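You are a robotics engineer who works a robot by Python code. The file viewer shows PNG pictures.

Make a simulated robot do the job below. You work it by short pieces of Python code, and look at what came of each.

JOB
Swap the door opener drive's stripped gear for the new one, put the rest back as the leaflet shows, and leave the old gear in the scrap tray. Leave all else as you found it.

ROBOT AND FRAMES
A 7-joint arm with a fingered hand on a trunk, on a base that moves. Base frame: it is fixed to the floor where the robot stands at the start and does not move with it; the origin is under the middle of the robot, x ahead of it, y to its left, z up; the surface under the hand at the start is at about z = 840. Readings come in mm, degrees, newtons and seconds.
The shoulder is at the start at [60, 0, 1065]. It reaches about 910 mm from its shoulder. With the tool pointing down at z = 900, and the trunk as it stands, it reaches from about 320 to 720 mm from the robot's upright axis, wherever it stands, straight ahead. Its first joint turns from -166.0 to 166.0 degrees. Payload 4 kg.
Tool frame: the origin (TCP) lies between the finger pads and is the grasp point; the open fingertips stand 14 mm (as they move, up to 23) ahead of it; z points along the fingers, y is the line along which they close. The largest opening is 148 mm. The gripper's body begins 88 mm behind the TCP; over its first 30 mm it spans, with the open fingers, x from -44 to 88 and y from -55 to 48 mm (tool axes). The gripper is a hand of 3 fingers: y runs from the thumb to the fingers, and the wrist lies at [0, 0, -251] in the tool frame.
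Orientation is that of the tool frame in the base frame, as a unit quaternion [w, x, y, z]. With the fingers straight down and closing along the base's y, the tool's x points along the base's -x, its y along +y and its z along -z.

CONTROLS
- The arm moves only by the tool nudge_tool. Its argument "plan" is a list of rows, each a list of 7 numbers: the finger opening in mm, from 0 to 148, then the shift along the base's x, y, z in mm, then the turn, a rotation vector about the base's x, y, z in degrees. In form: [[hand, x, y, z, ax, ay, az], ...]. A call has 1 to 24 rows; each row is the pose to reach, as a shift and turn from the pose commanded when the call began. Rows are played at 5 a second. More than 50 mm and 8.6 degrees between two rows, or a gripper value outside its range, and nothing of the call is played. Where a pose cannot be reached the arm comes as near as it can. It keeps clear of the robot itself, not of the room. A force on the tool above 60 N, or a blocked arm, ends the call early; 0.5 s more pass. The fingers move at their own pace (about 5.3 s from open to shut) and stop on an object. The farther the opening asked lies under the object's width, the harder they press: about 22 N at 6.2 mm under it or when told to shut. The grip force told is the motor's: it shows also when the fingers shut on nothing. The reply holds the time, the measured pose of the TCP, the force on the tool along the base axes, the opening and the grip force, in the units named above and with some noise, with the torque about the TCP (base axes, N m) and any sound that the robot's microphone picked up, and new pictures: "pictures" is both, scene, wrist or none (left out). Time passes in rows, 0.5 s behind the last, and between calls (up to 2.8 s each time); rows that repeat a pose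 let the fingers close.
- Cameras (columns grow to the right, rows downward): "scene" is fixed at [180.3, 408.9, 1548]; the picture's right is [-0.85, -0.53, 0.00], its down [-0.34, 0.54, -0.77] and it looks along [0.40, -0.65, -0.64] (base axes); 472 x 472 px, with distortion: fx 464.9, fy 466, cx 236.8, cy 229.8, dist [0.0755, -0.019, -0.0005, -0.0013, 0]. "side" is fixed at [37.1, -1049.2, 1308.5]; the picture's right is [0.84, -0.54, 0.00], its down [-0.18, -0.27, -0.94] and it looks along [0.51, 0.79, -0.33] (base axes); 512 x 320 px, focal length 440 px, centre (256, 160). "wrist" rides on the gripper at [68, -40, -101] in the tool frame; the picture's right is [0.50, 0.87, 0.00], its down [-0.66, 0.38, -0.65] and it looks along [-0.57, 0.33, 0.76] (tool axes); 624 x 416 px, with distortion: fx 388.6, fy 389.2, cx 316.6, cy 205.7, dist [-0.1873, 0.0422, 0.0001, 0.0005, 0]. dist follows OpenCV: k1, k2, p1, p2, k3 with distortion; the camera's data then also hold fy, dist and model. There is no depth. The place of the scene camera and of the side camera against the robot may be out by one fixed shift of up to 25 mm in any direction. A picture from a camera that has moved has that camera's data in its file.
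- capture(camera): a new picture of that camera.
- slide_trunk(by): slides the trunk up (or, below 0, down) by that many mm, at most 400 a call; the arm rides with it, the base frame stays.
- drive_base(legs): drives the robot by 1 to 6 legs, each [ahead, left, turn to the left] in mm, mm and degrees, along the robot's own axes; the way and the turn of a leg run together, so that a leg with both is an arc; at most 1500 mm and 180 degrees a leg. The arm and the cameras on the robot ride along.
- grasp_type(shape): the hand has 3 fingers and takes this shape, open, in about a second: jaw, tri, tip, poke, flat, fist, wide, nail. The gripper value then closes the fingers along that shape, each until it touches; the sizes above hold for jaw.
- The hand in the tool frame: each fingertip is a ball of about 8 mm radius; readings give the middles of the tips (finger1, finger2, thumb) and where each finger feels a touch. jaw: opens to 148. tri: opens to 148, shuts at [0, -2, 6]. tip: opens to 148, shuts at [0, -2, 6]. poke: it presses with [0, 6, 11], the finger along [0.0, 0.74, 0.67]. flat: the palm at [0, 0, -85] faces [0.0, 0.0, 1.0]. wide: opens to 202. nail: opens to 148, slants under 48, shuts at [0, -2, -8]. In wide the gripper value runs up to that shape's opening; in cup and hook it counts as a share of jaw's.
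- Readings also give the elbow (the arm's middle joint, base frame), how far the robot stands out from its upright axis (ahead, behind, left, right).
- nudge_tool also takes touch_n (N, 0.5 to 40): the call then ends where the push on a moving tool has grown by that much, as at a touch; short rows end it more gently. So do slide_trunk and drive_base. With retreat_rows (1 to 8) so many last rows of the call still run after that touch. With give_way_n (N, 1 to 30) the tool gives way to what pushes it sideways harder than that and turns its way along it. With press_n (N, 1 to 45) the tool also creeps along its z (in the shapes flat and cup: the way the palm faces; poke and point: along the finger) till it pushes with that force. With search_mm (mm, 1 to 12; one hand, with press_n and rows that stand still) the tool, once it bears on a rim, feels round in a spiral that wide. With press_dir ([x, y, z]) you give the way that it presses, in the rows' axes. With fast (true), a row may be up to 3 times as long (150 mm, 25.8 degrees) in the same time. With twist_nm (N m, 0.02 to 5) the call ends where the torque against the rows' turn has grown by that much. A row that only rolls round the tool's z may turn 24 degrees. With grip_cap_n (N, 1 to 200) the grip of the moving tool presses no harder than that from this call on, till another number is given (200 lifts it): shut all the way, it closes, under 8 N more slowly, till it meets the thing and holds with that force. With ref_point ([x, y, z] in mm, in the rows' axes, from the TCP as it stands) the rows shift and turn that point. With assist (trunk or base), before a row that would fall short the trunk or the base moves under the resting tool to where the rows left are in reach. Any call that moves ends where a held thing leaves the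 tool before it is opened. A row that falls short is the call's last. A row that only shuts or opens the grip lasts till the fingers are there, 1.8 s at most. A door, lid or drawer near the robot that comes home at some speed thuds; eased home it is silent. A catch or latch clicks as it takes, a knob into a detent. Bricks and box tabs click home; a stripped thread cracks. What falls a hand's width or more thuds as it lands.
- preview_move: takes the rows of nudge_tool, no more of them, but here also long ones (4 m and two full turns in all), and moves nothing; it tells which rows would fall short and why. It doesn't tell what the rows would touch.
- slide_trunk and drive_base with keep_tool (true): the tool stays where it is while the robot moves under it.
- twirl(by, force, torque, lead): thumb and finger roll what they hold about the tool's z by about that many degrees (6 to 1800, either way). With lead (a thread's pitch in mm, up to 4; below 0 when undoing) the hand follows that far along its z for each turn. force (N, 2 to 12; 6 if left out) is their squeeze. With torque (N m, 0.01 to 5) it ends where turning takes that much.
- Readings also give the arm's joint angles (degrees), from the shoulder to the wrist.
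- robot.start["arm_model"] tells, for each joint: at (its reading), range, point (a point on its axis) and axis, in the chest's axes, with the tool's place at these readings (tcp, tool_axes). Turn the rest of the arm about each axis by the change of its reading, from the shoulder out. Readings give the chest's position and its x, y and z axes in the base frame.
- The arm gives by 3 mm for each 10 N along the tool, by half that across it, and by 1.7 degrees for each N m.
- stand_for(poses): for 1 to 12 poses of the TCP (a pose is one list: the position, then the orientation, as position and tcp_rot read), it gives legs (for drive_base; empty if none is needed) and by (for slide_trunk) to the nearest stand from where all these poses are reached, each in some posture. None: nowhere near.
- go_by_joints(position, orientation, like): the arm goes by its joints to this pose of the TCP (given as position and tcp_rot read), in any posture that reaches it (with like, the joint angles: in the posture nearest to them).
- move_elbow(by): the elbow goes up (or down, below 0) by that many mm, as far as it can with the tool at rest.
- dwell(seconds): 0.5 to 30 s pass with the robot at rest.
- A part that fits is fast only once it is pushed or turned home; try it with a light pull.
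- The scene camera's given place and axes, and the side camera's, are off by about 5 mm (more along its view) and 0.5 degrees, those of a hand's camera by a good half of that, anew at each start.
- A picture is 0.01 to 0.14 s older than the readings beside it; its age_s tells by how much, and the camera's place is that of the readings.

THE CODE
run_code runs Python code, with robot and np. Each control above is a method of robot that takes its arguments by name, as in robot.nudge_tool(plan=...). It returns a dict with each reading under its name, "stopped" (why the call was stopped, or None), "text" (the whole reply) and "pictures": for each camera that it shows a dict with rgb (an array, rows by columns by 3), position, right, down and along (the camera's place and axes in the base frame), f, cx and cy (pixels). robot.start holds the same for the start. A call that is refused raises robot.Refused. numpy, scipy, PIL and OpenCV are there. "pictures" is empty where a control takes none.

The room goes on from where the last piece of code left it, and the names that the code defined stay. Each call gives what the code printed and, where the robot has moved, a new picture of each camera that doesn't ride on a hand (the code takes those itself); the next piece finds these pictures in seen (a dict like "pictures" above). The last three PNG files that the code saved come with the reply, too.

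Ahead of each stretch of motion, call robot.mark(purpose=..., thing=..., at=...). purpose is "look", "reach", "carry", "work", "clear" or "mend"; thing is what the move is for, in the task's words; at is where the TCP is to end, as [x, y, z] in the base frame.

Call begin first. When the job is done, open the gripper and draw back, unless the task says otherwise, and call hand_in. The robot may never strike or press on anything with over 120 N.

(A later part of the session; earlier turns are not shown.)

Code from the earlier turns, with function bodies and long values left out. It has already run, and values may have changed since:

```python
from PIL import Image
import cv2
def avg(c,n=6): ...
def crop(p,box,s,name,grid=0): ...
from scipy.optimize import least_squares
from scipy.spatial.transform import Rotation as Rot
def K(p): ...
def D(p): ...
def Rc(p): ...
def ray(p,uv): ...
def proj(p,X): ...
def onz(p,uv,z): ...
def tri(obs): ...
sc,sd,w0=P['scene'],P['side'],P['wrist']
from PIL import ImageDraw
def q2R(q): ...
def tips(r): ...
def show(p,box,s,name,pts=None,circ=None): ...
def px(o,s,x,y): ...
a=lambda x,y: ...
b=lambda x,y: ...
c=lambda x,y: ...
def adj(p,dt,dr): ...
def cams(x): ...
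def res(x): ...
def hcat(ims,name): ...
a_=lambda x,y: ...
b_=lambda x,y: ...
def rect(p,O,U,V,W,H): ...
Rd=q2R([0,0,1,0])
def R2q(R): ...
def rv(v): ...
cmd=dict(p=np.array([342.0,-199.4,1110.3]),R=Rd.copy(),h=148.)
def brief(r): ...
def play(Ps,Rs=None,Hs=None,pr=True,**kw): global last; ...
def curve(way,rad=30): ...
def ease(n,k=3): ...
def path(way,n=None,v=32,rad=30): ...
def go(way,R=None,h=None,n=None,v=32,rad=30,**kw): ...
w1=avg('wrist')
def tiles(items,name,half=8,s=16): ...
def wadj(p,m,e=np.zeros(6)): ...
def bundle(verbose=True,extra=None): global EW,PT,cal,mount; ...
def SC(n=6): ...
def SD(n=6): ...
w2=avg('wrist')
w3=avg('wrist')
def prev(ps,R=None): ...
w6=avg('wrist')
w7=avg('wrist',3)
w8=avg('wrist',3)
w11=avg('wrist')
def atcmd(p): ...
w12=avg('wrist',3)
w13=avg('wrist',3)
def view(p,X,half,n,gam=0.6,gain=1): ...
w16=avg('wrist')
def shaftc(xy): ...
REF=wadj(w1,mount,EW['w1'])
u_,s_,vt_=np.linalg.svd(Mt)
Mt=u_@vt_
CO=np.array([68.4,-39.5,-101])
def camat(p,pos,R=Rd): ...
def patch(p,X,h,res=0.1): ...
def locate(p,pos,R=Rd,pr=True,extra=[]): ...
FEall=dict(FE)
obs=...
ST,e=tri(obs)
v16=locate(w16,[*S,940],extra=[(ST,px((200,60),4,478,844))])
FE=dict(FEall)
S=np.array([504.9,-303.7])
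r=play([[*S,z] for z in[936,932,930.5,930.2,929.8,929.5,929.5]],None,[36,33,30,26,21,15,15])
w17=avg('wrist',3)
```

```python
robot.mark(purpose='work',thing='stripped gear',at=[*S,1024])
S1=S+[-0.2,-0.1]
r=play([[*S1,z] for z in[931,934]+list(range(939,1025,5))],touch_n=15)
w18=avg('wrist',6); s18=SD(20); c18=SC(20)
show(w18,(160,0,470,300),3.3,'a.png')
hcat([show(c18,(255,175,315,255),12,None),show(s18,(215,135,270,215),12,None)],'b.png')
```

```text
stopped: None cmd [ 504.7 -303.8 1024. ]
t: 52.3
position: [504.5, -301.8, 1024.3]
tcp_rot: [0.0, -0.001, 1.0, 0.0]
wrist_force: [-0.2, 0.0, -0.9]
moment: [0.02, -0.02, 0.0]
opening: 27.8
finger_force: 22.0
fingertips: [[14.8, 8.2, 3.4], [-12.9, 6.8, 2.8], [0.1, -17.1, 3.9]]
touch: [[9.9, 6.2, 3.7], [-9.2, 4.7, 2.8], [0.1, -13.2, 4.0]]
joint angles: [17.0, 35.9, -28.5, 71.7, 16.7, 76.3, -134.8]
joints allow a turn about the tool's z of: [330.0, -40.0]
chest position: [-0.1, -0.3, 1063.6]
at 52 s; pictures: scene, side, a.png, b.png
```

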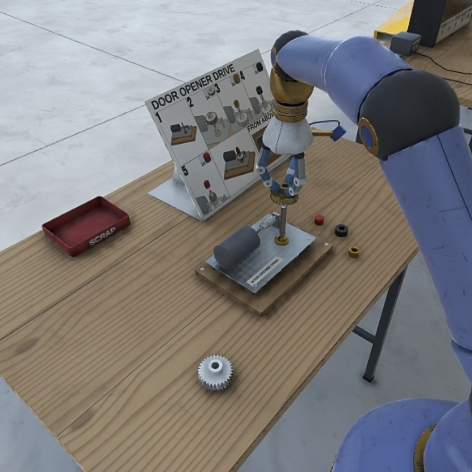

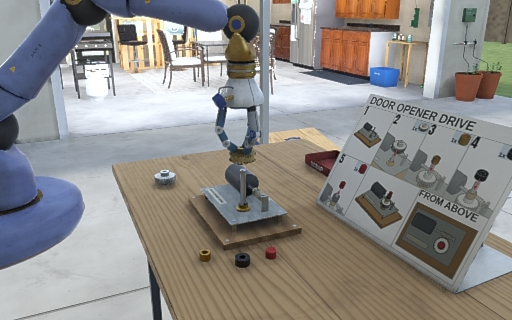

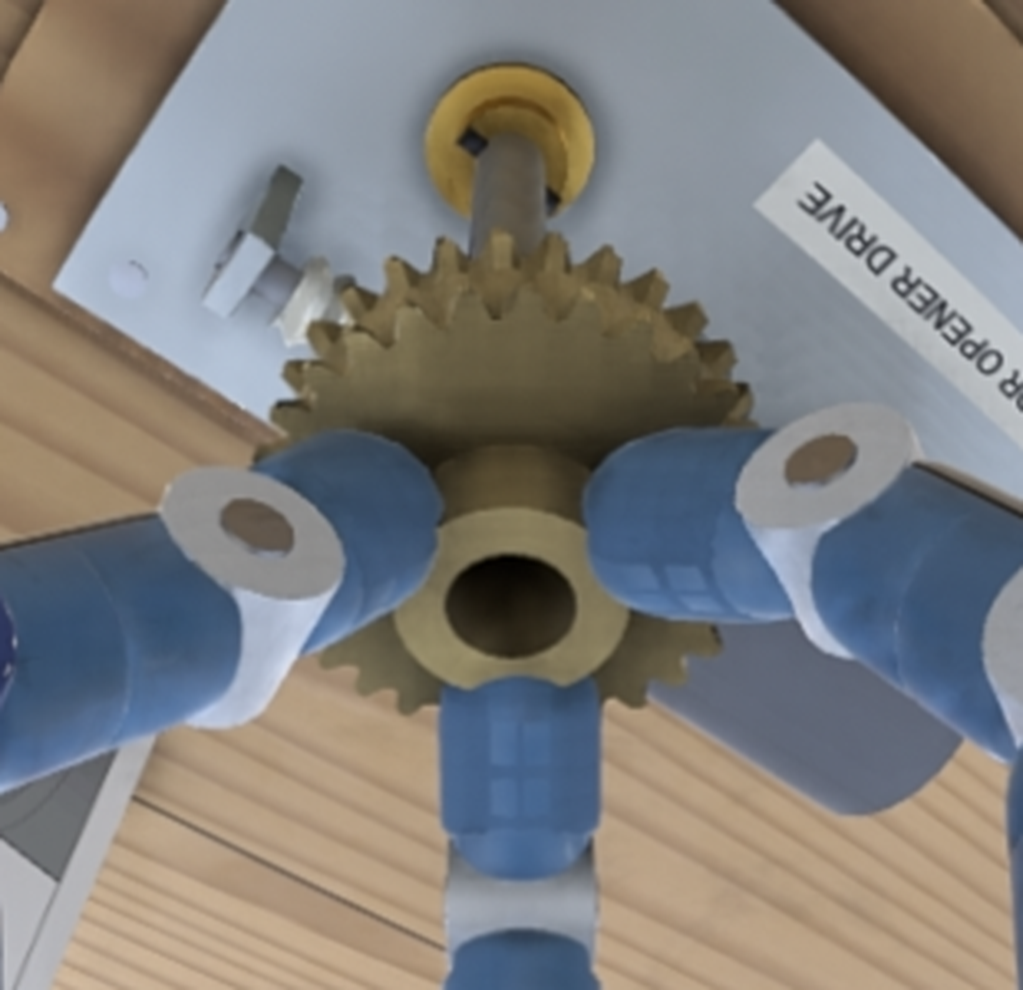

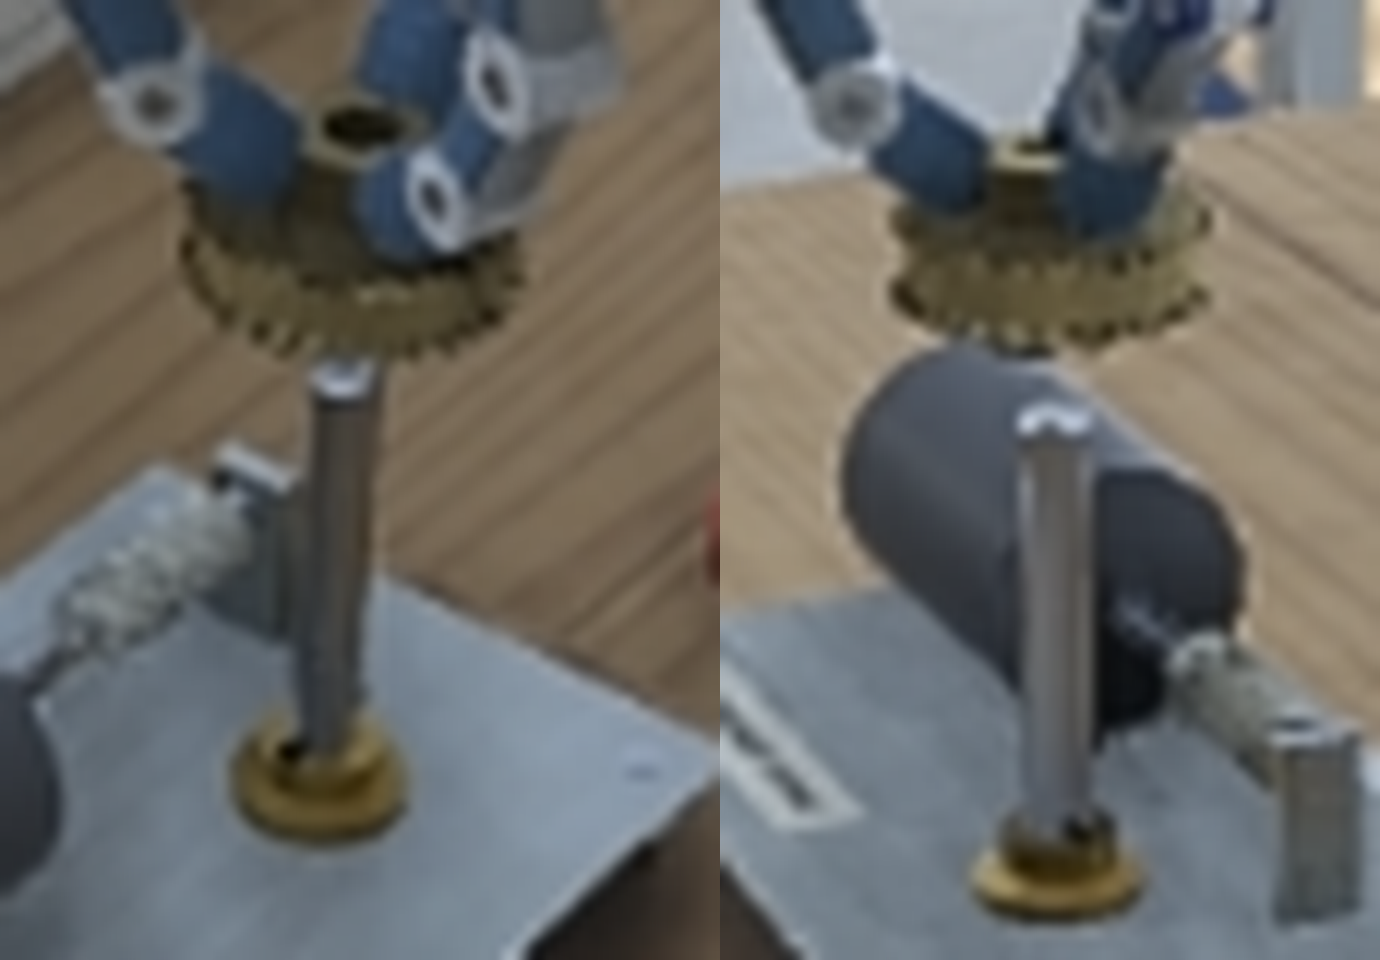

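```python
v18=locate(w18,cmd['p']); q18=camat(w18,v18)
im=rect(q18,np.array([ST[0]+20,ST[1]+20,895]),np.array([0,-40,0.]),np.array([-40,0,0.]),600,600); im=Image.fromarray(im); d=ImageDraw.Draw(im)
an=np.radians(81.2); d.line([300-200*np.sin(an),300-200*np.cos(an),300+200*np.sin(an),300+200*np.cos(an)],fill=(0,255,0))
TC=np.array([926,-143.]); th=np.radians(-11.5); ex=np.array([np.cos(th),np.sin(th)]); ey=np.array([-ex[1],ex[0]])
tp=[[*(TC+i*57*ex+j*77*ey),z] for i in(-1,1) for j in(-1,1) for z in(840,868)]
hcat([im,show(c18,(30,185,140,265),7,None,tp)],'a.png')
hcat([show(wadj(w0,mount,EW['w0']),(120,285,250,375),6,None,tp),show(s18,(295,140,355,185),10,None,tp)],'b.png')
for tilt in[45,50,55,60,65]:
    az=np.radians(-9); ax=np.array([np.sin(az),-np.cos(az),0])
    for yaw in[0,90,150]:
        R=rv(ax*tilt)@rv([0,0,-yaw])@Rd; g=np.array([912,-140,873]); p=g-21*R[:,2]
        print(tilt,yaw,p,end=' '); prev([p+[0,0,45],p],R)
```

```text
[ 505.36 -302.4  1024.57] +- [0.08 0.08 0.19] ['l1', 'l2', 'd', 'Dd', 'B', 'b', 'txt', 'txt2', 'ps'] rms px 0.12
45 0 [ 897.33 -137.68  887.85] would fall short: row 1, 2 (row 1: the arm is stretched; short by 21.0 mm and 2.0 degrees; no clear posture reaches the last pose from here; it does with the base 100.0 mm ahead and 0.0 to the left; with assist the robot looks for a place from which the rows are in reach)
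fingertips at the last pose, as now bent (base frame): [[891.0, -129.0, 874.0], [910.0, -129.0, 894.0], [900.0, -154.0, 887.0]]
45 90 [ 897.33 -137.68  887.85] would fall short: row 1, 2 (row 1: the arm is stretched; short by 16.0 mm and 3.0 degrees; no clear posture reaches the last pose from here; it does with the base 100.0 mm ahead and 0.0 to the left; with assist the robot looks for a place from which the rows are in reach)
fingertips at the last pose, as now bent (base frame): [[907.0, -122.0, 889.0], [904.0, -149.0, 892.0], [888.0, -137.0, 872.0]]
45 150 [ 897.33 -137.68  887.85] would fall short: row 1, 2 (row 1: the arm is stretched; short by 15.0 mm and 5.0 degrees; no clear posture reaches the last pose from here; it does with the base 100.0 mm ahead and 0.0 to the left; it does with the tool turned by [-7.0, -29.0, -2.0] degrees about the base axes; with assist the robot looks for a place from which the rows are in reach)
fingertips at the last pose, as now bent (base frame): [[912.0, -136.0, 896.0], [894.0, -149.0, 881.0], [895.0, -121.0, 877.0]]
50 0 [ 896.11 -137.48  886.5 ] every row is in reach
fingertips at the last pose, as now bent (base frame): [[891.0, -129.0, 872.0], [908.0, -129.0, 893.0], [899.0, -154.0, 886.0]]
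50 90 [ 896.11 -137.48  886.5 ] every row is in reach
fingertips at the last pose, as now bent (base frame): [[906.0, -122.0, 888.0], [903.0, -149.0, 891.0], [888.0, -137.0, 870.0]]
50 150 [ 896.11 -137.48  886.5 ] every row is in reach
fingertips at the last pose, as now bent (base frame): [[910.0, -135.0, 896.0], [893.0, -149.0, 880.0], [895.0, -121.0, 875.0]]
55 0 [ 895.01 -137.31  885.05] every row is in reach
fingertips at the last pose, as now bent (base frame): [[891.0, -129.0, 870.0], [906.0, -128.0, 893.0], [898.0, -154.0, 885.0]]
55 90 [ 895.01 -137.31  885.05] every row is in reach
fingertips at the last pose, as now bent (base frame): [[904.0, -122.0, 887.0], [901.0, -148.0, 890.0], [888.0, -137.0, 868.0]]
55 150 [ 895.01 -137.31  885.05] every row is in reach
fingertips at the last pose, as now bent (base frame): [[908.0, -135.0, 895.0], [893.0, -149.0, 878.0], [895.0, -121.0, 873.0]]
60 0 [ 894.04 -137.15  883.5 ] every row is in reach
fingertips at the last pose, as now bent (base frame): [[891.0, -129.0, 868.0], [904.0, -128.0, 892.0], [897.0, -154.0, 884.0]]
60 90 [ 894.04 -137.15  883.5 ] every row is in reach
fingertips at the last pose, as now bent (base frame): [[903.0, -122.0, 886.0], [900.0, -148.0, 889.0], [889.0, -138.0, 866.0]]
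60 150 [ 894.04 -137.15  883.5 ] every row is in reach
fingertips at the last pose, as now bent (base frame): [[906.0, -135.0, 895.0], [892.0, -149.0, 877.0], [895.0, -121.0, 871.0]]
65 0 [ 893.2  -137.02  881.87] every row is in reach
fingertips at the last pose, as now bent (base frame): [[892.0, -129.0, 866.0], [903.0, -128.0, 891.0], [896.0, -154.0, 883.0]]
65 90 [ 893.2  -137.02  881.87] every row is in reach
fingertips at the last pose, as now bent (base frame): [[902.0, -121.0, 885.0], [898.0, -148.0, 888.0], [889.0, -138.0, 864.0]]
65 150 [ 893.2  -137.02  881.87] every row is in reach
fingertips at the last pose, as now bent (base frame): [[904.0, -134.0, 894.0], [892.0, -149.0, 875.0], [895.0, -121.0, 870.0]]
at 52 s; pictures: scene, side, a.png, b.png
```

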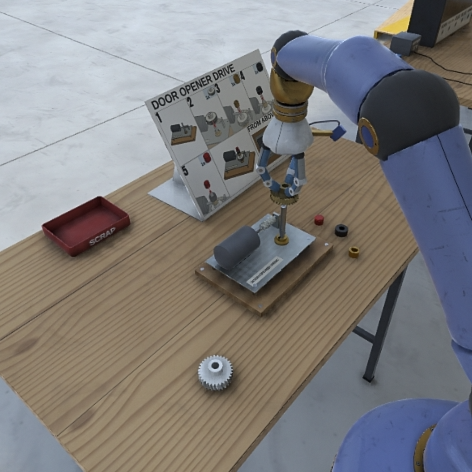

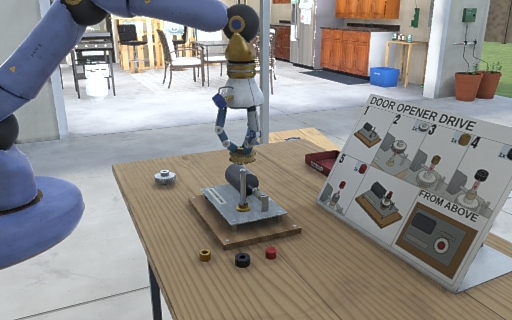

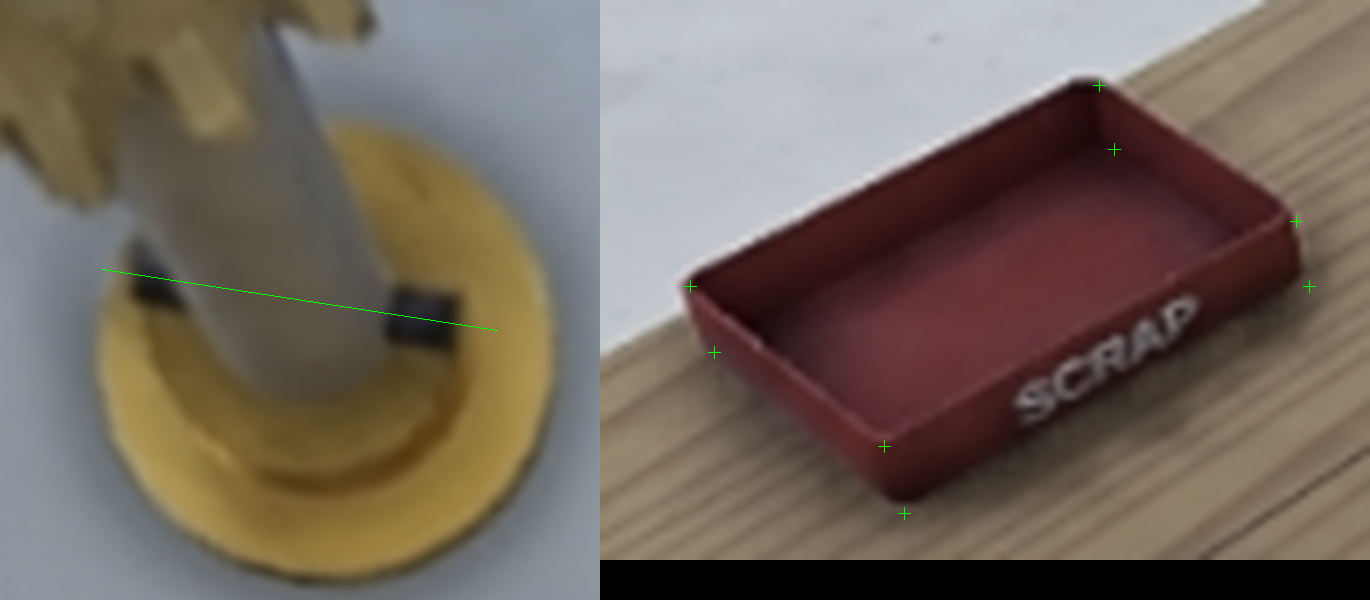

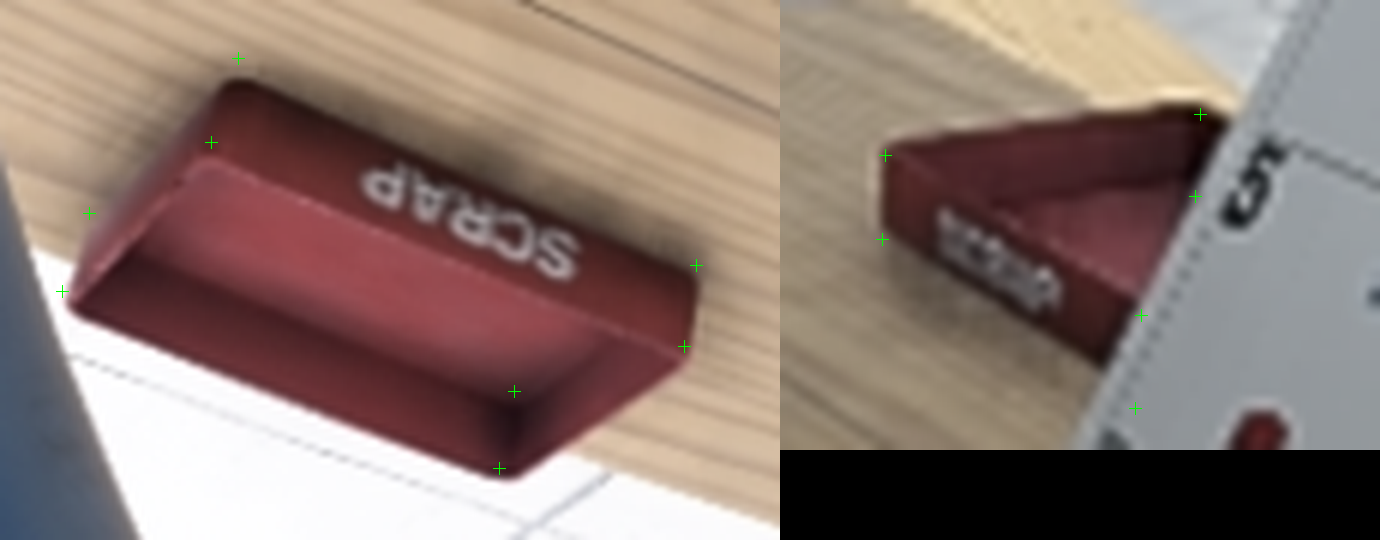

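```python
robot.mark(purpose='carry',thing='stripped gear',at=[912,-138,884])
r=robot.drive_base(legs=[[55,-60,0]]); print(r['text']); last=r
w19=avg('wrist',4)
cmd['p']=np.array(r['position'],float); cmd['R']=q2R(r['tcp_rot'])
show(wadj(w19,mount),(0,0,624,416),2,'a.png',[PT[k] for k in('B','b','c','d','C','Dd','BL')]+tp)
```

```text
t: 53.5
position: [559.8, -364.0, 1024.0]
tcp_rot: [0.0, -0.001, 1.0, 0.0]
wrist_force: [0.1, -0.4, -1.3]
moment: [0.0, 0.01, -0.01]
opening: 27.8
finger_force: 21.9
shape: jaw
fingertips: [[14.8, 8.2, 3.4], [-12.9, 6.8, 2.8], [0.1, -17.1, 3.9]]
touch: [[10.5, 5.6, 3.9], [-9.0, 4.9, 2.9], [-0.2, -12.2, 4.0]]
joint angles: [17.0, 35.9, -28.5, 71.7, 16.7, 76.3, -134.8]
elbow: [324.1, -144.9, 1317.6]
trunk travel left (down, up): [-499.0, 91.0]
robot x, y, heading: [56.9, -62.2, 0.1]
stands out: [562.0, 334.0, 310.0, 367.0]
chest position: [55.0, -60.6, 1063.7]
chest axes: [[1.0, -0.0001, -0.0005], [0.0001, 1.0, 0.0005], [0.0005, -0.0005, 1.0]]
at 54 s; pictures: scene, side, a.png
```

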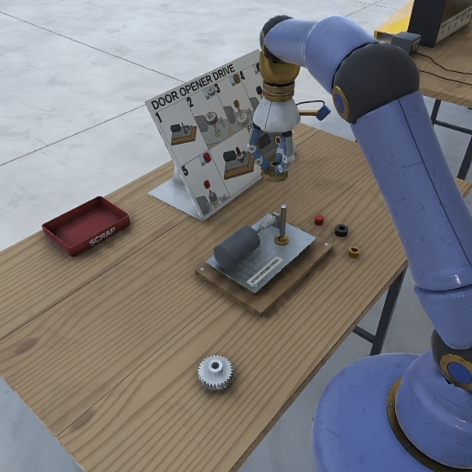

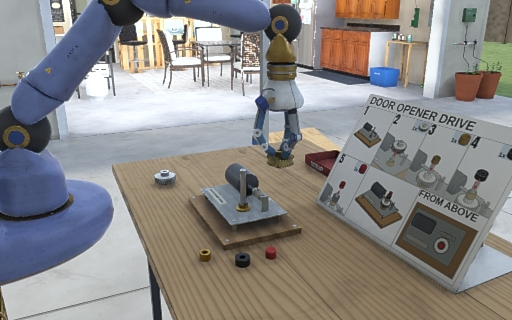

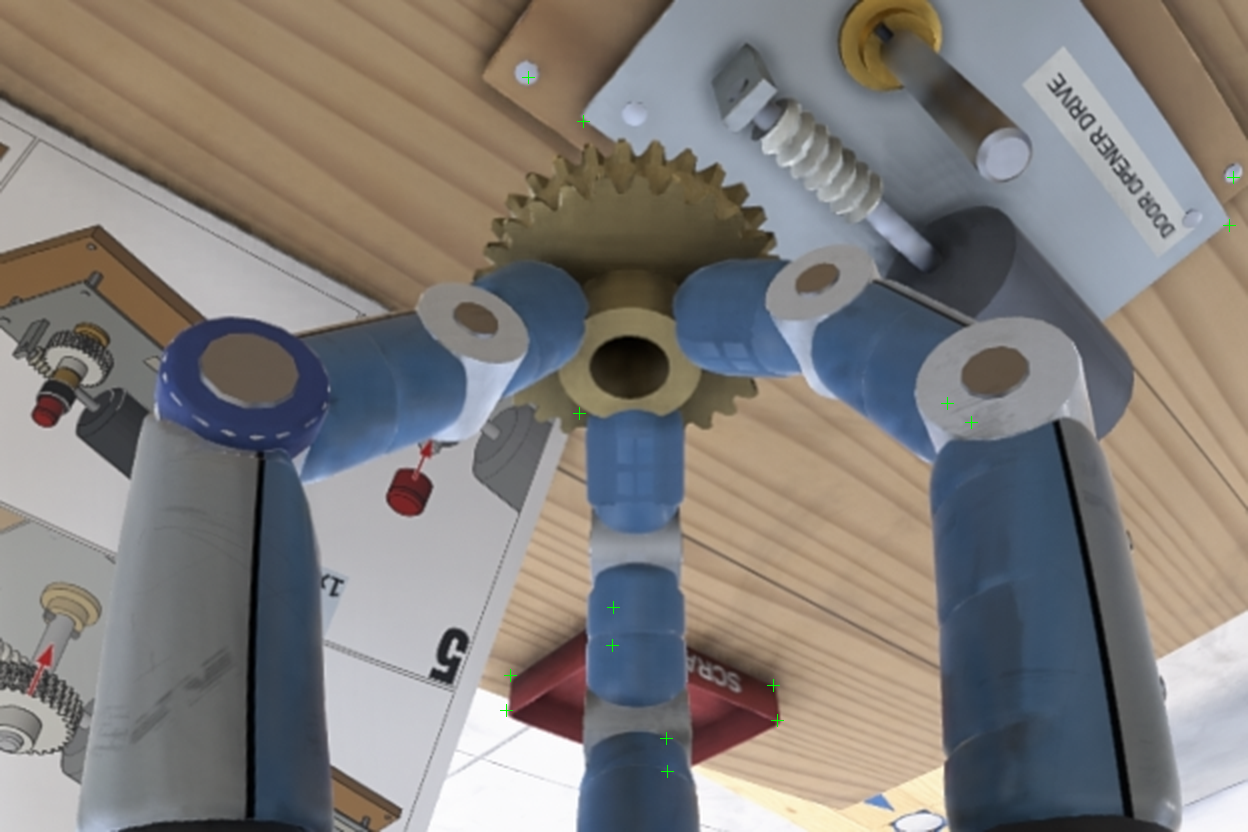

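```python
cmd['R']=Rd.copy(); cmd['p']=locate(w19,cmd['p'])
az=np.radians(-7); ax=np.array([np.sin(az),-np.cos(az),0])
for tilt in(32,35,38,41):
    RT=rv(ax*tilt)@rv([0,0,-37])@Rd; print(tilt,end=' '); prev([[908,-132,935],[910,-132,880]],RT)
```

```text
[ 561.16 -362.76 1023.56] +- [0.07 0.13 0.23] ['l1', 'l2', 'd', 'Dd', 'b', 'txt', 'txt2'] rms px 0.12
32 would fall short: row 1 (row 1: the arm is stretched; short by 8.0 mm and 1.0 degrees; another posture of the arm reaches the last pose; with assist the robot looks for a place from which the rows are in reach)
fingertips at the last pose, as now bent (base frame): [[906.0, -118.0, 873.0], [923.0, -134.0, 886.0], [902.0, -147.0, 873.0]]
35 every row is in reach
fingertips at the last pose, as now bent (base frame): [[906.0, -118.0, 873.0], [923.0, -134.0, 887.0], [902.0, -147.0, 872.0]]
38 every row is in reach
fingertips at the last pose, as now bent (base frame): [[907.0, -118.0, 873.0], [922.0, -134.0, 888.0], [902.0, -147.0, 872.0]]
41 every row is in reach
fingertips at the last pose, as now bent (base frame): [[907.0, -118.0, 873.0], [922.0, -134.0, 888.0], [903.0, -147.0, 872.0]]
at 54 s; pictures: scene, side
```

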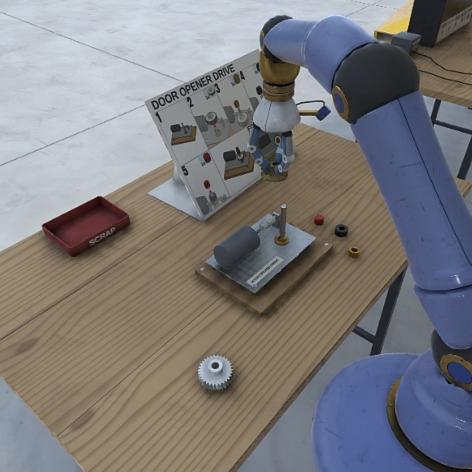

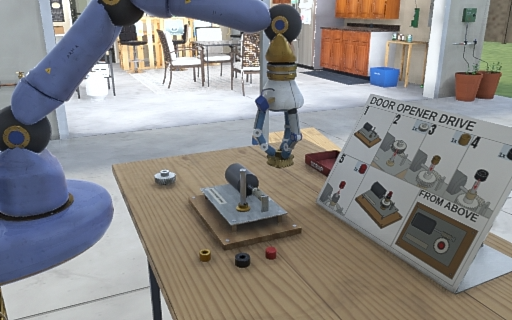

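```python
RT=rv(ax*37)@rv([0,0,-37])@Rd
def rots(R,u): 
    w=Rot.from_matrix(R@cmd['R'].T).as_rotvec(); return [Rot.from_rotvec(w*t).as_matrix()@cmd['R'] for t in np.clip(u,0,1)]
def prevrows(Ps,Rs):
    t=robot.preview_move(plan=[[cmd['h'],*map(float,p-cmd['p']),*map(float,np.degrees(Rot.from_matrix(R@cmd['R'].T).as_rotvec()))] for p,R in zip(Ps,Rs)])['text']; print(t); return t.startswith('every')
Ps,u=path([[680,-205,1020],[908,-135,940],[912,-135,896]],n=18,rad=80); Rs=rots(RT,u/0.9)
print(Ps[-7:])
if prevrows(Ps,Rs):
    r=play(Ps,Rs)
    w20=avg('wrist',3); show(w20,(0,0,624,416),1.6,'a.png')
    hcat([show(SC(),(30,160,170,270),5,None),show(SD(),(250,105,355,190),7,None)],'b.png')
```

```text
[[ 809.42 -165.26  974.59]
 [ 837.98 -156.5   964.53]
 [ 866.18 -147.88  953.4 ]
 [ 893.02 -139.78  939.09]
 [ 909.77 -135.05  919.  ]
 [ 911.43 -135.    902.28]
 [ 912.   -135.    896.  ]]
every row is in reach
fingertips at the last pose, as now bent (base frame): [[909.0, -121.0, 889.0], [924.0, -137.0, 903.0], [904.0, -150.0, 888.0]]
stopped: None cmd [ 912. -135.  896.]
t: 57.6
position: [909.9, -133.8, 896.2]
tcp_rot: [0.312, 0.3, 0.899, 0.064]
wrist_force: [0.7, 0.3, -1.0]
moment: [0.0, -0.02, 0.0]
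opening: 27.1
finger_force: 21.8
fingertips: [[14.6, 8.0, 2.6], [-14.3, 6.8, 3.5], [0.1, -17.1, 3.9]]
touch: [[10.1, 6.2, 4.0], [-9.8, 5.0, 4.2], [-1.1, -13.0, 3.5]]
joint angles: [-3.3, 70.7, -27.2, 37.3, 32.5, 39.0, -69.9]
joints allow a turn about the tool's z of: [250.0, -110.0]
chest position: [54.0, -60.8, 1064.5]
at 58 s; pictures: scene, side, a.png, b.png
```

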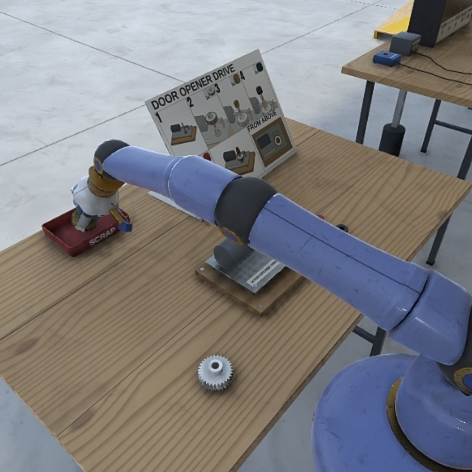

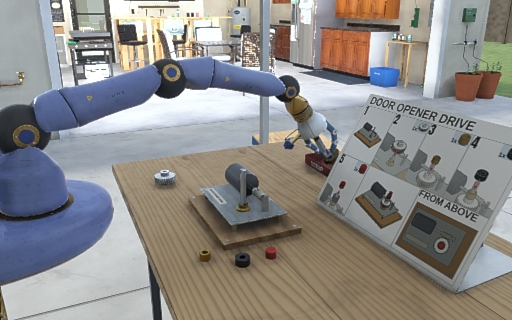

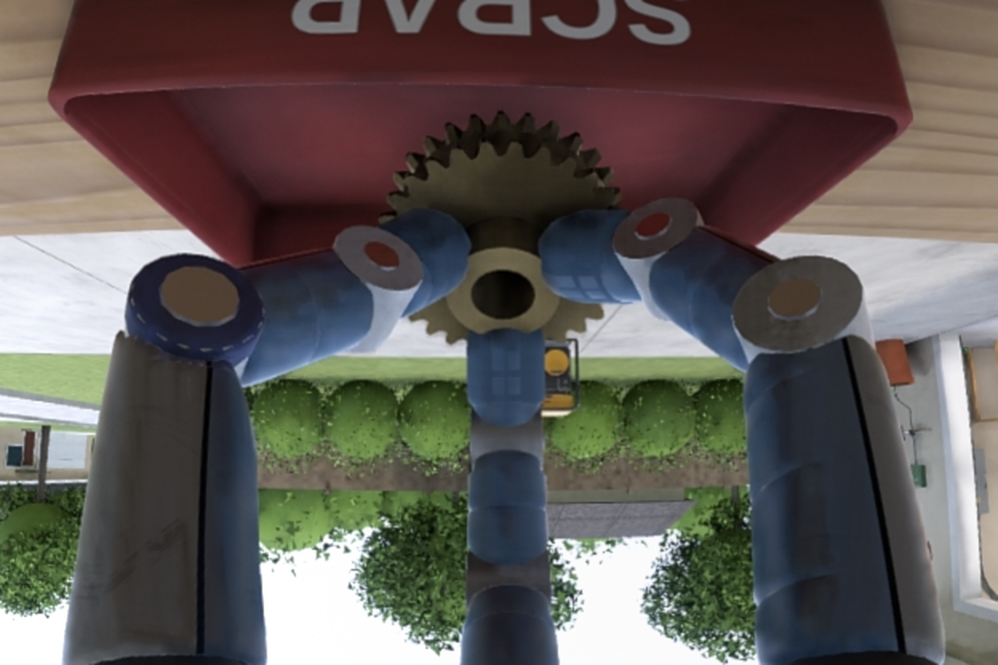

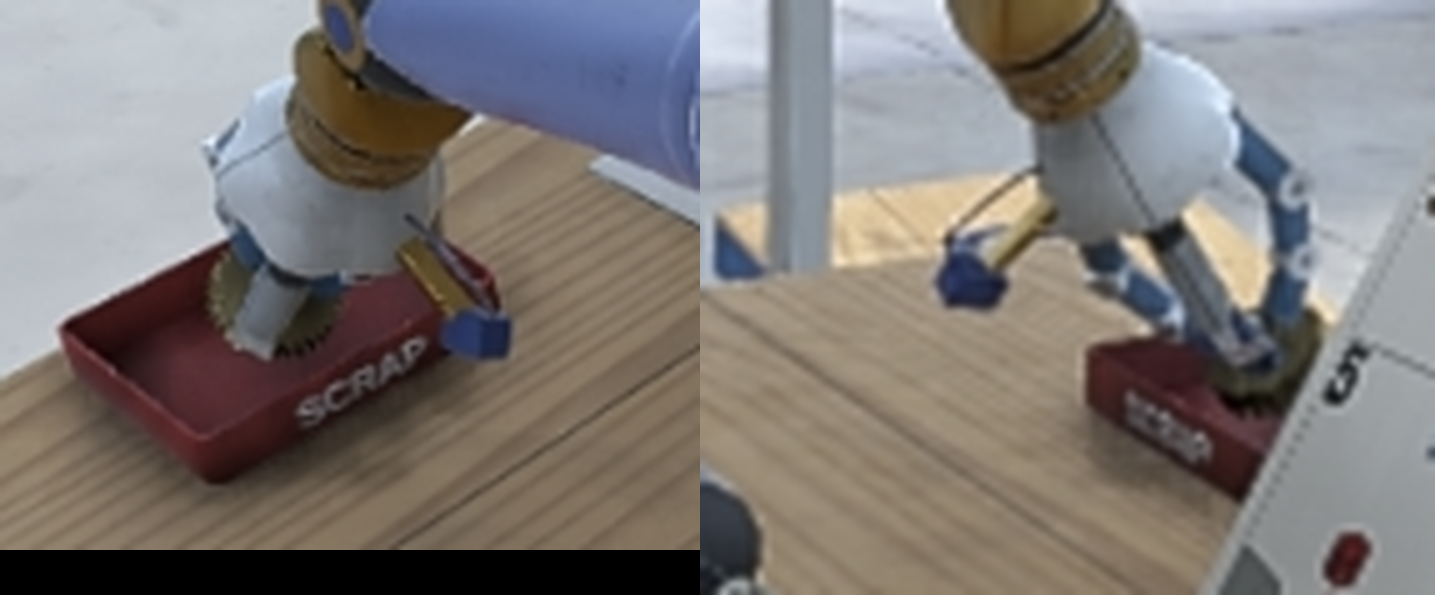

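```python
r=play([[912,-135,z] for z in np.arange(893,875,-2.)],touch_n=2); cmd['p'][:2]=[912,-135]
w21=avg('wrist',3); show(w21,(0,0,624,416),1.6,'a.png')
```

```text
stopped: stopped in row 8: the force on the tool changed by as much as was asked; the commanded pose now lies on the row's line, as far along as the tool got cmd [ 911.7 -134.5  885.5]
t: 59.6
position: [911.7, -134.5, 885.5]
tcp_rot: [0.312, 0.3, 0.899, 0.064]
wrist_force: [-0.2, -0.1, 2.4]
moment: [0.03, 0.0, 0.0]
opening: 26.7
finger_force: 21.8
fingertips: [[14.2, 8.0, 3.5], [-14.3, 6.8, 3.5], [0.1, -17.1, 3.9]]
touch: [[9.7, 6.1, 4.0], [-9.8, 5.2, 3.5], [-0.1, -12.9, 4.0]]
joint angles: [-3.2, 71.6, -26.8, 37.3, 32.5, 37.9, -70.0]
joints allow a turn about the tool's z of: [250.0, -110.0]
chest position: [54.0, -60.8, 1064.5]
stopped in row 8: the force on the tool changed by as much as was asked; the commanded pose now lies on the row's line, as far along as the tool got
at 60 s; pictures: scene, side, a.png
```

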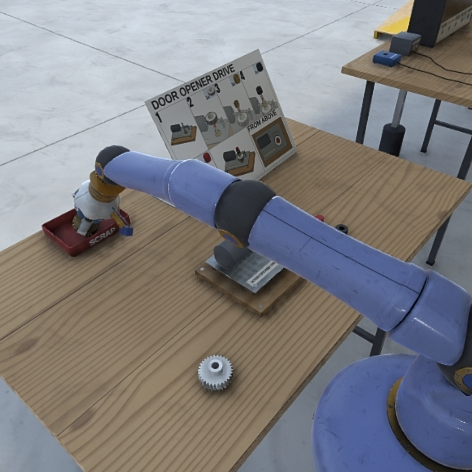

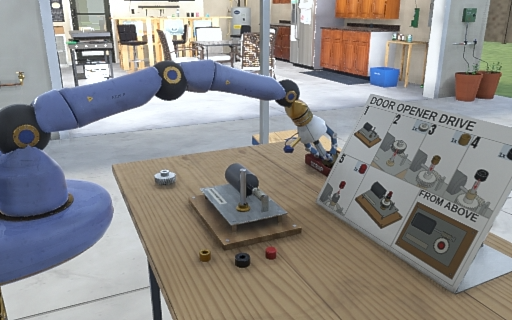

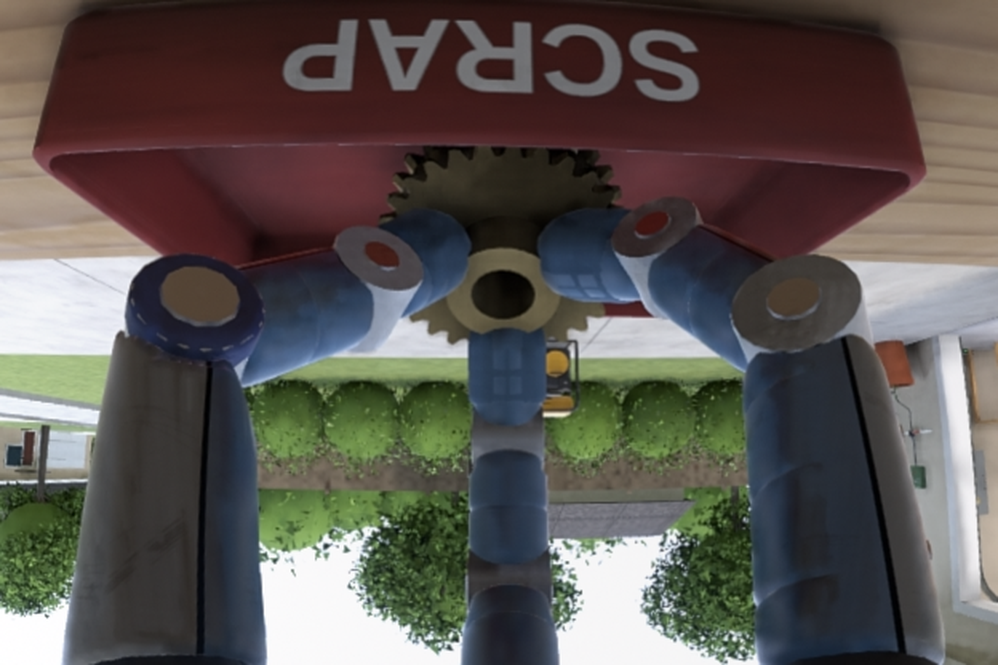

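```python
robot.mark(purpose='clear',thing='stripped gear',at=[898,-133,910])
r=play([[912,-135,885.5],[912,-135,886],[911.5,-135,887],[910,-135,889],[905,-134,898],[898,-133,912]],None,[26,34,40,40,40,40],pr=False); print(r['wrist_force'],r.get('heard'),r['opening'])
w22=avg('wrist',2)
G=PT['new'][:2]+[0,-0.6]; RG=rv([0,0,-6])@Rd
robot.mark(purpose='reach',thing='new gear',at=[*G,878])
Ps,u=path([[840,-118,965],[470,22,960],[*G,900]],n=18,rad=70); Rs=rots(RG,(u-0.04)/0.82)
if prevrows(Ps,Rs):
    r=play(Ps,Rs,38)
    w23=avg('wrist',5)
    def gearc(xy,zt): return [(*xy,zt,12),(*xy,zt,6.6),(*xy,zt-12,28.5),(*xy,zt-27,28.5)]
    show(camat(w23,cmd['p'],RG),(200,30,430,260),4,'a.png',None,gearc(PT['new'][:2],876.7))
    hcat([show(w22,(0,0,624,416),1.2,None),show(SC(),(30,180,140,270),6,None,tp)],'b.png')
```

```text
[-0.1, -0.5, -0.6] None 40.4
every row is in reach
fingertips at the last pose, as now bent (base frame): [[430.0, 45.0, 894.0], [478.0, 40.0, 895.0], [449.0, 0.0, 894.0]]
stopped: None cmd [453.41  28.26 900.  ]
t: 65.6
position: [450.9, 29.5, 900.6]
tcp_rot: [0.0, 0.054, 0.999, 0.0]
wrist_force: [0.4, 0.3, -0.9]
moment: [0.02, -0.01, -0.02]
opening: 38.1
finger_force: 0.1
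fingertips: [[22.7, 13.7, 6.4], [-24.6, 14.4, 5.5], [0.2, -27.0, 5.6]]
joint angles: [-35.9, 15.5, -23.5, 127.1, 9.8, 39.2, -78.3]
joints allow a turn about the tool's z of: [300.0, -100.0]
chest position: [54.1, -60.7, 1064.7]
at 66 s; pictures: scene, side, a.png, b.png
```

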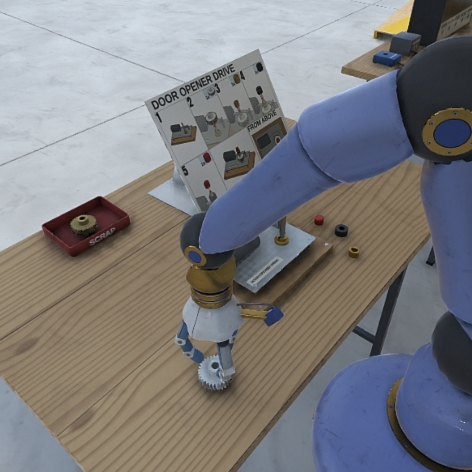

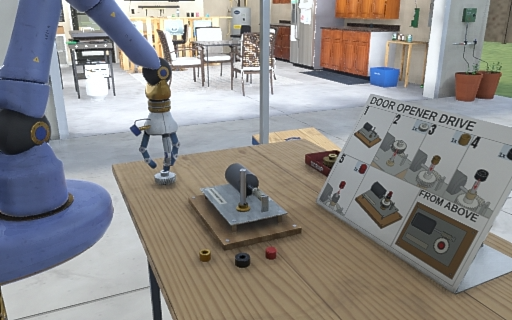

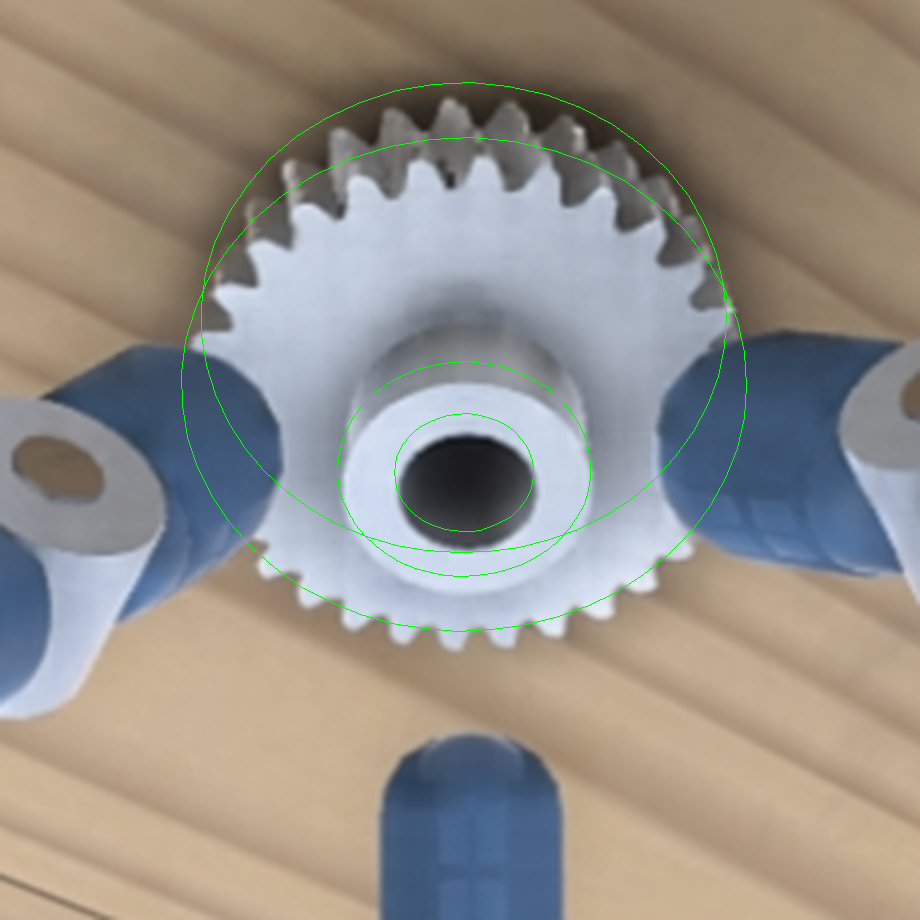

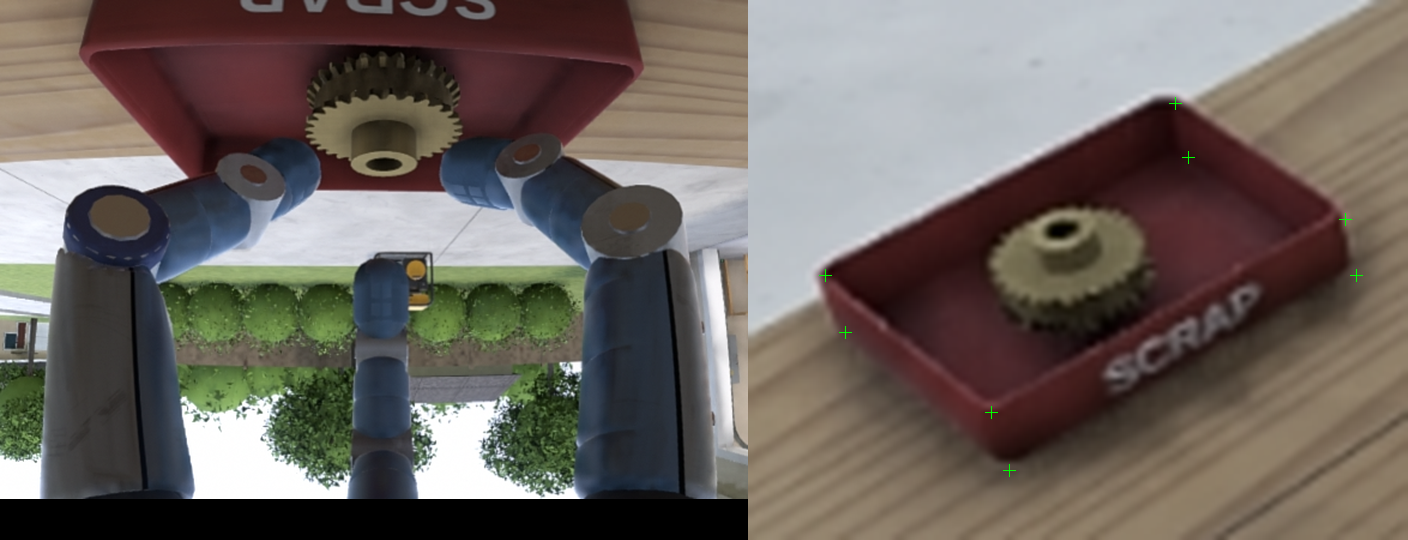

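```python
def fitcirc(p,uvs,x0,z=None,rad=None):
    def f(x):
        zz=z if z is not None else x[2]; rr=rad if rad is not None else x[2]
        X=np.array([onz(p,uv,zz) for uv in uvs]); return np.linalg.norm(X[:,:2]-x[:2],axis=1)-rr
    s=least_squares(f,x0); return s.x,np.std(s.fun)
uo=[px((200,60),4,*v) for v in[(406,91),(476,86),(545,93),(342,114),(285,148),(310,558),(362,579),(575,580),(633,557),(680,528),(718,492),(264,528),(227,493)]]
print(fitcirc(camat(w16,v16),uo,[505,-303,28],z=916))
u1=[px((205,10),6,*v) for v in[(664,84),(588,92),(514,116),(447,156),(395,205),(355,264),(333,331),(324,398),(330,463),(350,528),(381,585),(741,90),(814,114),(880,153),(935,203),(973,262),(998,330),(1005,397),(1001,463),(981,527),(950,585),(907,633)]]
print(fitcirc(REF,u1,[505,-303,28],z=916))
un=[px((200,30),4,*v) for v in[(424,160),(485,157),(548,168),(606,191),(658,226),(360,176),(303,205),(255,243),(221,289),(194,340),(262,574),(302,605),(349,629),(400,645),(453,651),(507,648),(560,637),(611,617),(654,590),(692,553)]]
q23=camat(w23,cmd['p'],RG)
for rr in(28.3,28.5,28.7): print(rr,fitcirc(q23,un,[453,28,865],rad=rr))
for z in(875,876,877): print(onz(q23,px((200,30),4,467,491),z))
print('old gear in hand',onz(camat(w18,[0,0,0]),px((160,0),3.3,511,606),-0.5))
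s23=SD(12); hcat([show(s23,(135,140,190,195),13,None,cmd['p']+np.array([[23.6,13.6,6],[-23.6,13.6,6],[0,-27.2,6]])@RG.T,gearc(PT['new'][:2],876.7)[:3])],'a.png')
```

```text
(array([ 505.28, -302.78,   28.94]), np.float64(0.15795405128287954))
(array([ 504.94, -303.02,   29.06]), np.float64(0.11561840735135998))
28.3 (array([453.97,  29.47, 867.47]), np.float64(0.13317229365701372))
28.5 (array([454.49,  29.7 , 866.53]), np.float64(0.13411344060604447))
28.7 (array([455.01,  29.94, 865.58]), np.float64(0.1350545875575058))
[456.05  30.32 875.  ]
[455.45  30.05 876.  ]
[454.85  29.78 877.  ]
old gear in hand [-0.66 -0.26 -0.5 ]
at 66 s; pictures: a.png
```

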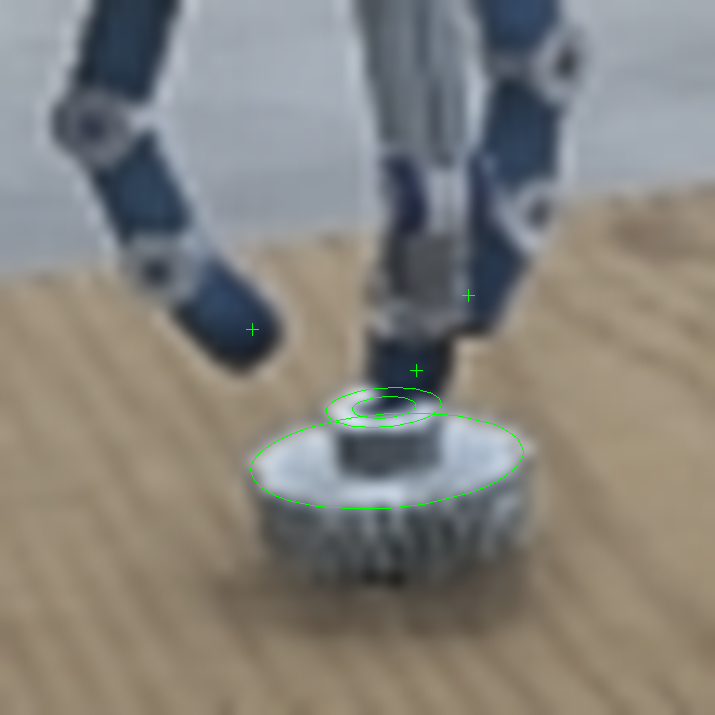

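```python
G=np.array([455.5,29.45])
r=play([[*G,z] for z in[896,888,881,878.8,878.5,878.2,877.9,877.7,877.7]],None,[38,38,34,31,28,25,21,15,15]); rng=r
w24=avg('wrist',4)
hcat([show(camat(w,[0,0,0]),(220,60,420,270),3.5,None,None,gearc([0,0.7],-1.3)[:3]) for w in(w18,w24)],'a.png')
```

```text
stopped: None cmd [455.5   29.45 877.7 ]
t: 67.7
position: [455.3, 29.9, 877.7]
tcp_rot: [0.0, 0.054, 0.999, 0.0]
wrist_force: [0.8, -1.3, 0.5]
moment: [0.02, 0.02, 0.02]
opening: 27.6
finger_force: 21.8
fingertips: [[13.7, 8.8, 2.5], [-12.4, 7.7, 3.1], [-0.9, -17.5, 3.9]]
touch: [[9.5, 4.6, 2.8], [-9.7, 5.4, 2.9], [0.8, -13.7, 4.5]]
joint angles: [-34.4, 18.9, -21.9, 127.5, 12.1, 35.6, -80.2]
joints allow a turn about the tool's z of: [300.0, -160.0]
chest position: [54.0, -60.7, 1064.7]
at 68 s; pictures: scene, side, a.png
```

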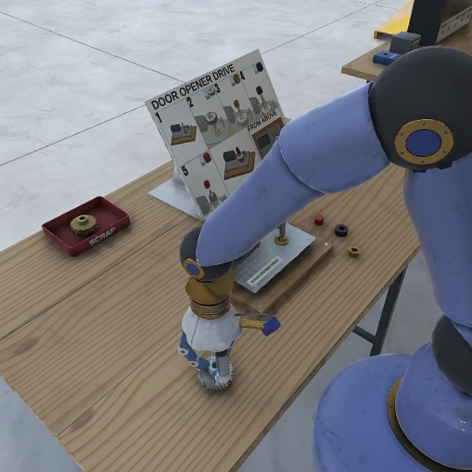

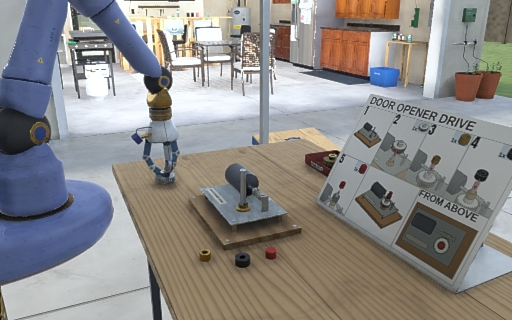

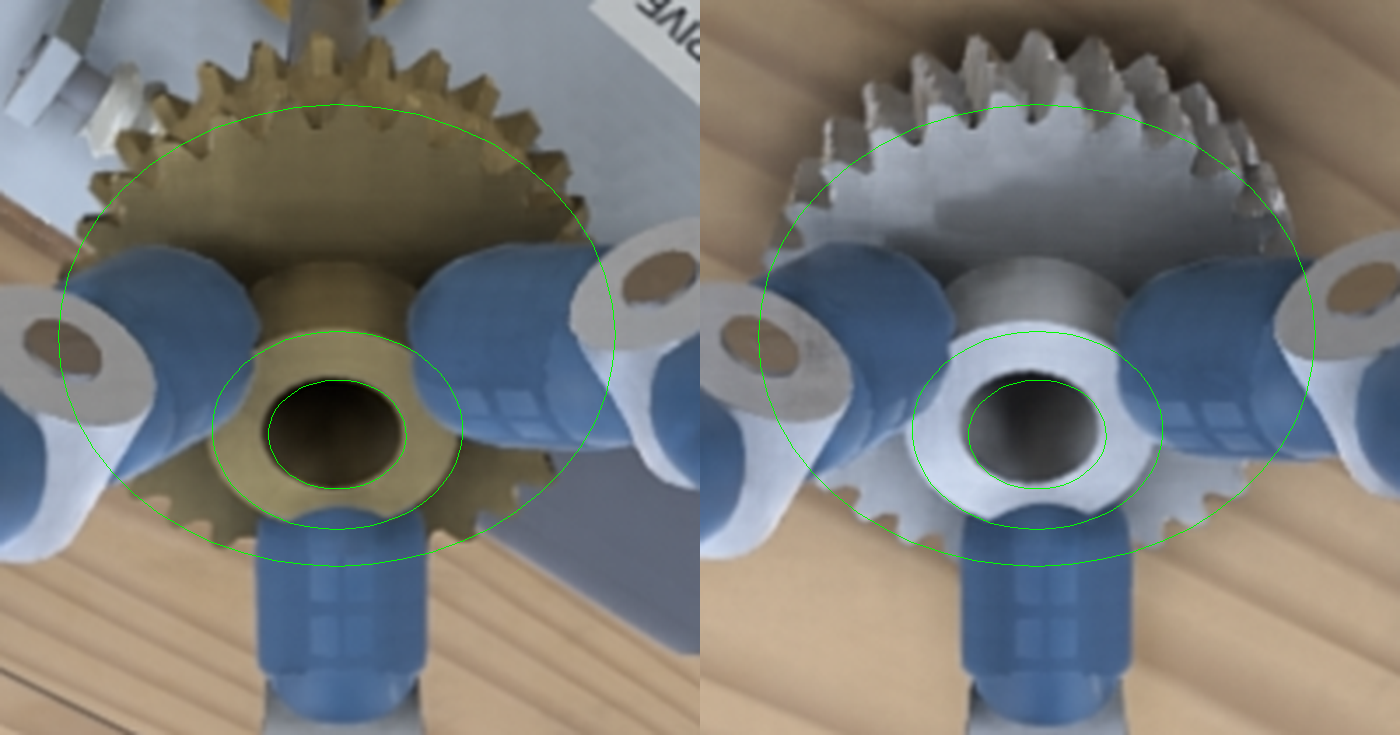

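```python
robot.mark(purpose='carry',thing='new gear',at=[*S,1020])
r=play([[*G,z] for z in[880,887,898]])
w25=avg('wrist',4); s25=SD(20)
hcat([show(camat(w25,[0,0,0]),(220,60,420,270),3.5,None,None,gearc([0,0.7],-1.3)[:3]),view(s25,[*G,875],40,700,gam=0.8)],'a.png')
```

```text
stopped: None cmd [455.5   29.45 898.  ]
t: 68.8
position: [454.6, 28.7, 898.3]
tcp_rot: [0.0, 0.054, 0.999, 0.0]
wrist_force: [-0.5, -0.3, 0.2]
moment: [-0.03, 0.0, 0.02]
opening: 27.6
finger_force: 21.6
fingertips: [[13.7, 8.8, 2.5], [-12.4, 7.7, 3.1], [-0.9, -17.5, 3.9]]
touch: [[10.2, 4.9, 3.6], [-9.4, 4.1, 3.2], [0.6, -14.3, 3.4]]
joint angles: [-35.3, 16.1, -22.8, 126.6, 9.9, 39.0, -78.3]
joints allow a turn about the tool's z of: [300.0, -160.0]
chest position: [54.0, -60.7, 1064.7]
view azimuth 69.22607724902994 elev -20.08659773168909
at 69 s; pictures: scene, side, a.png
```

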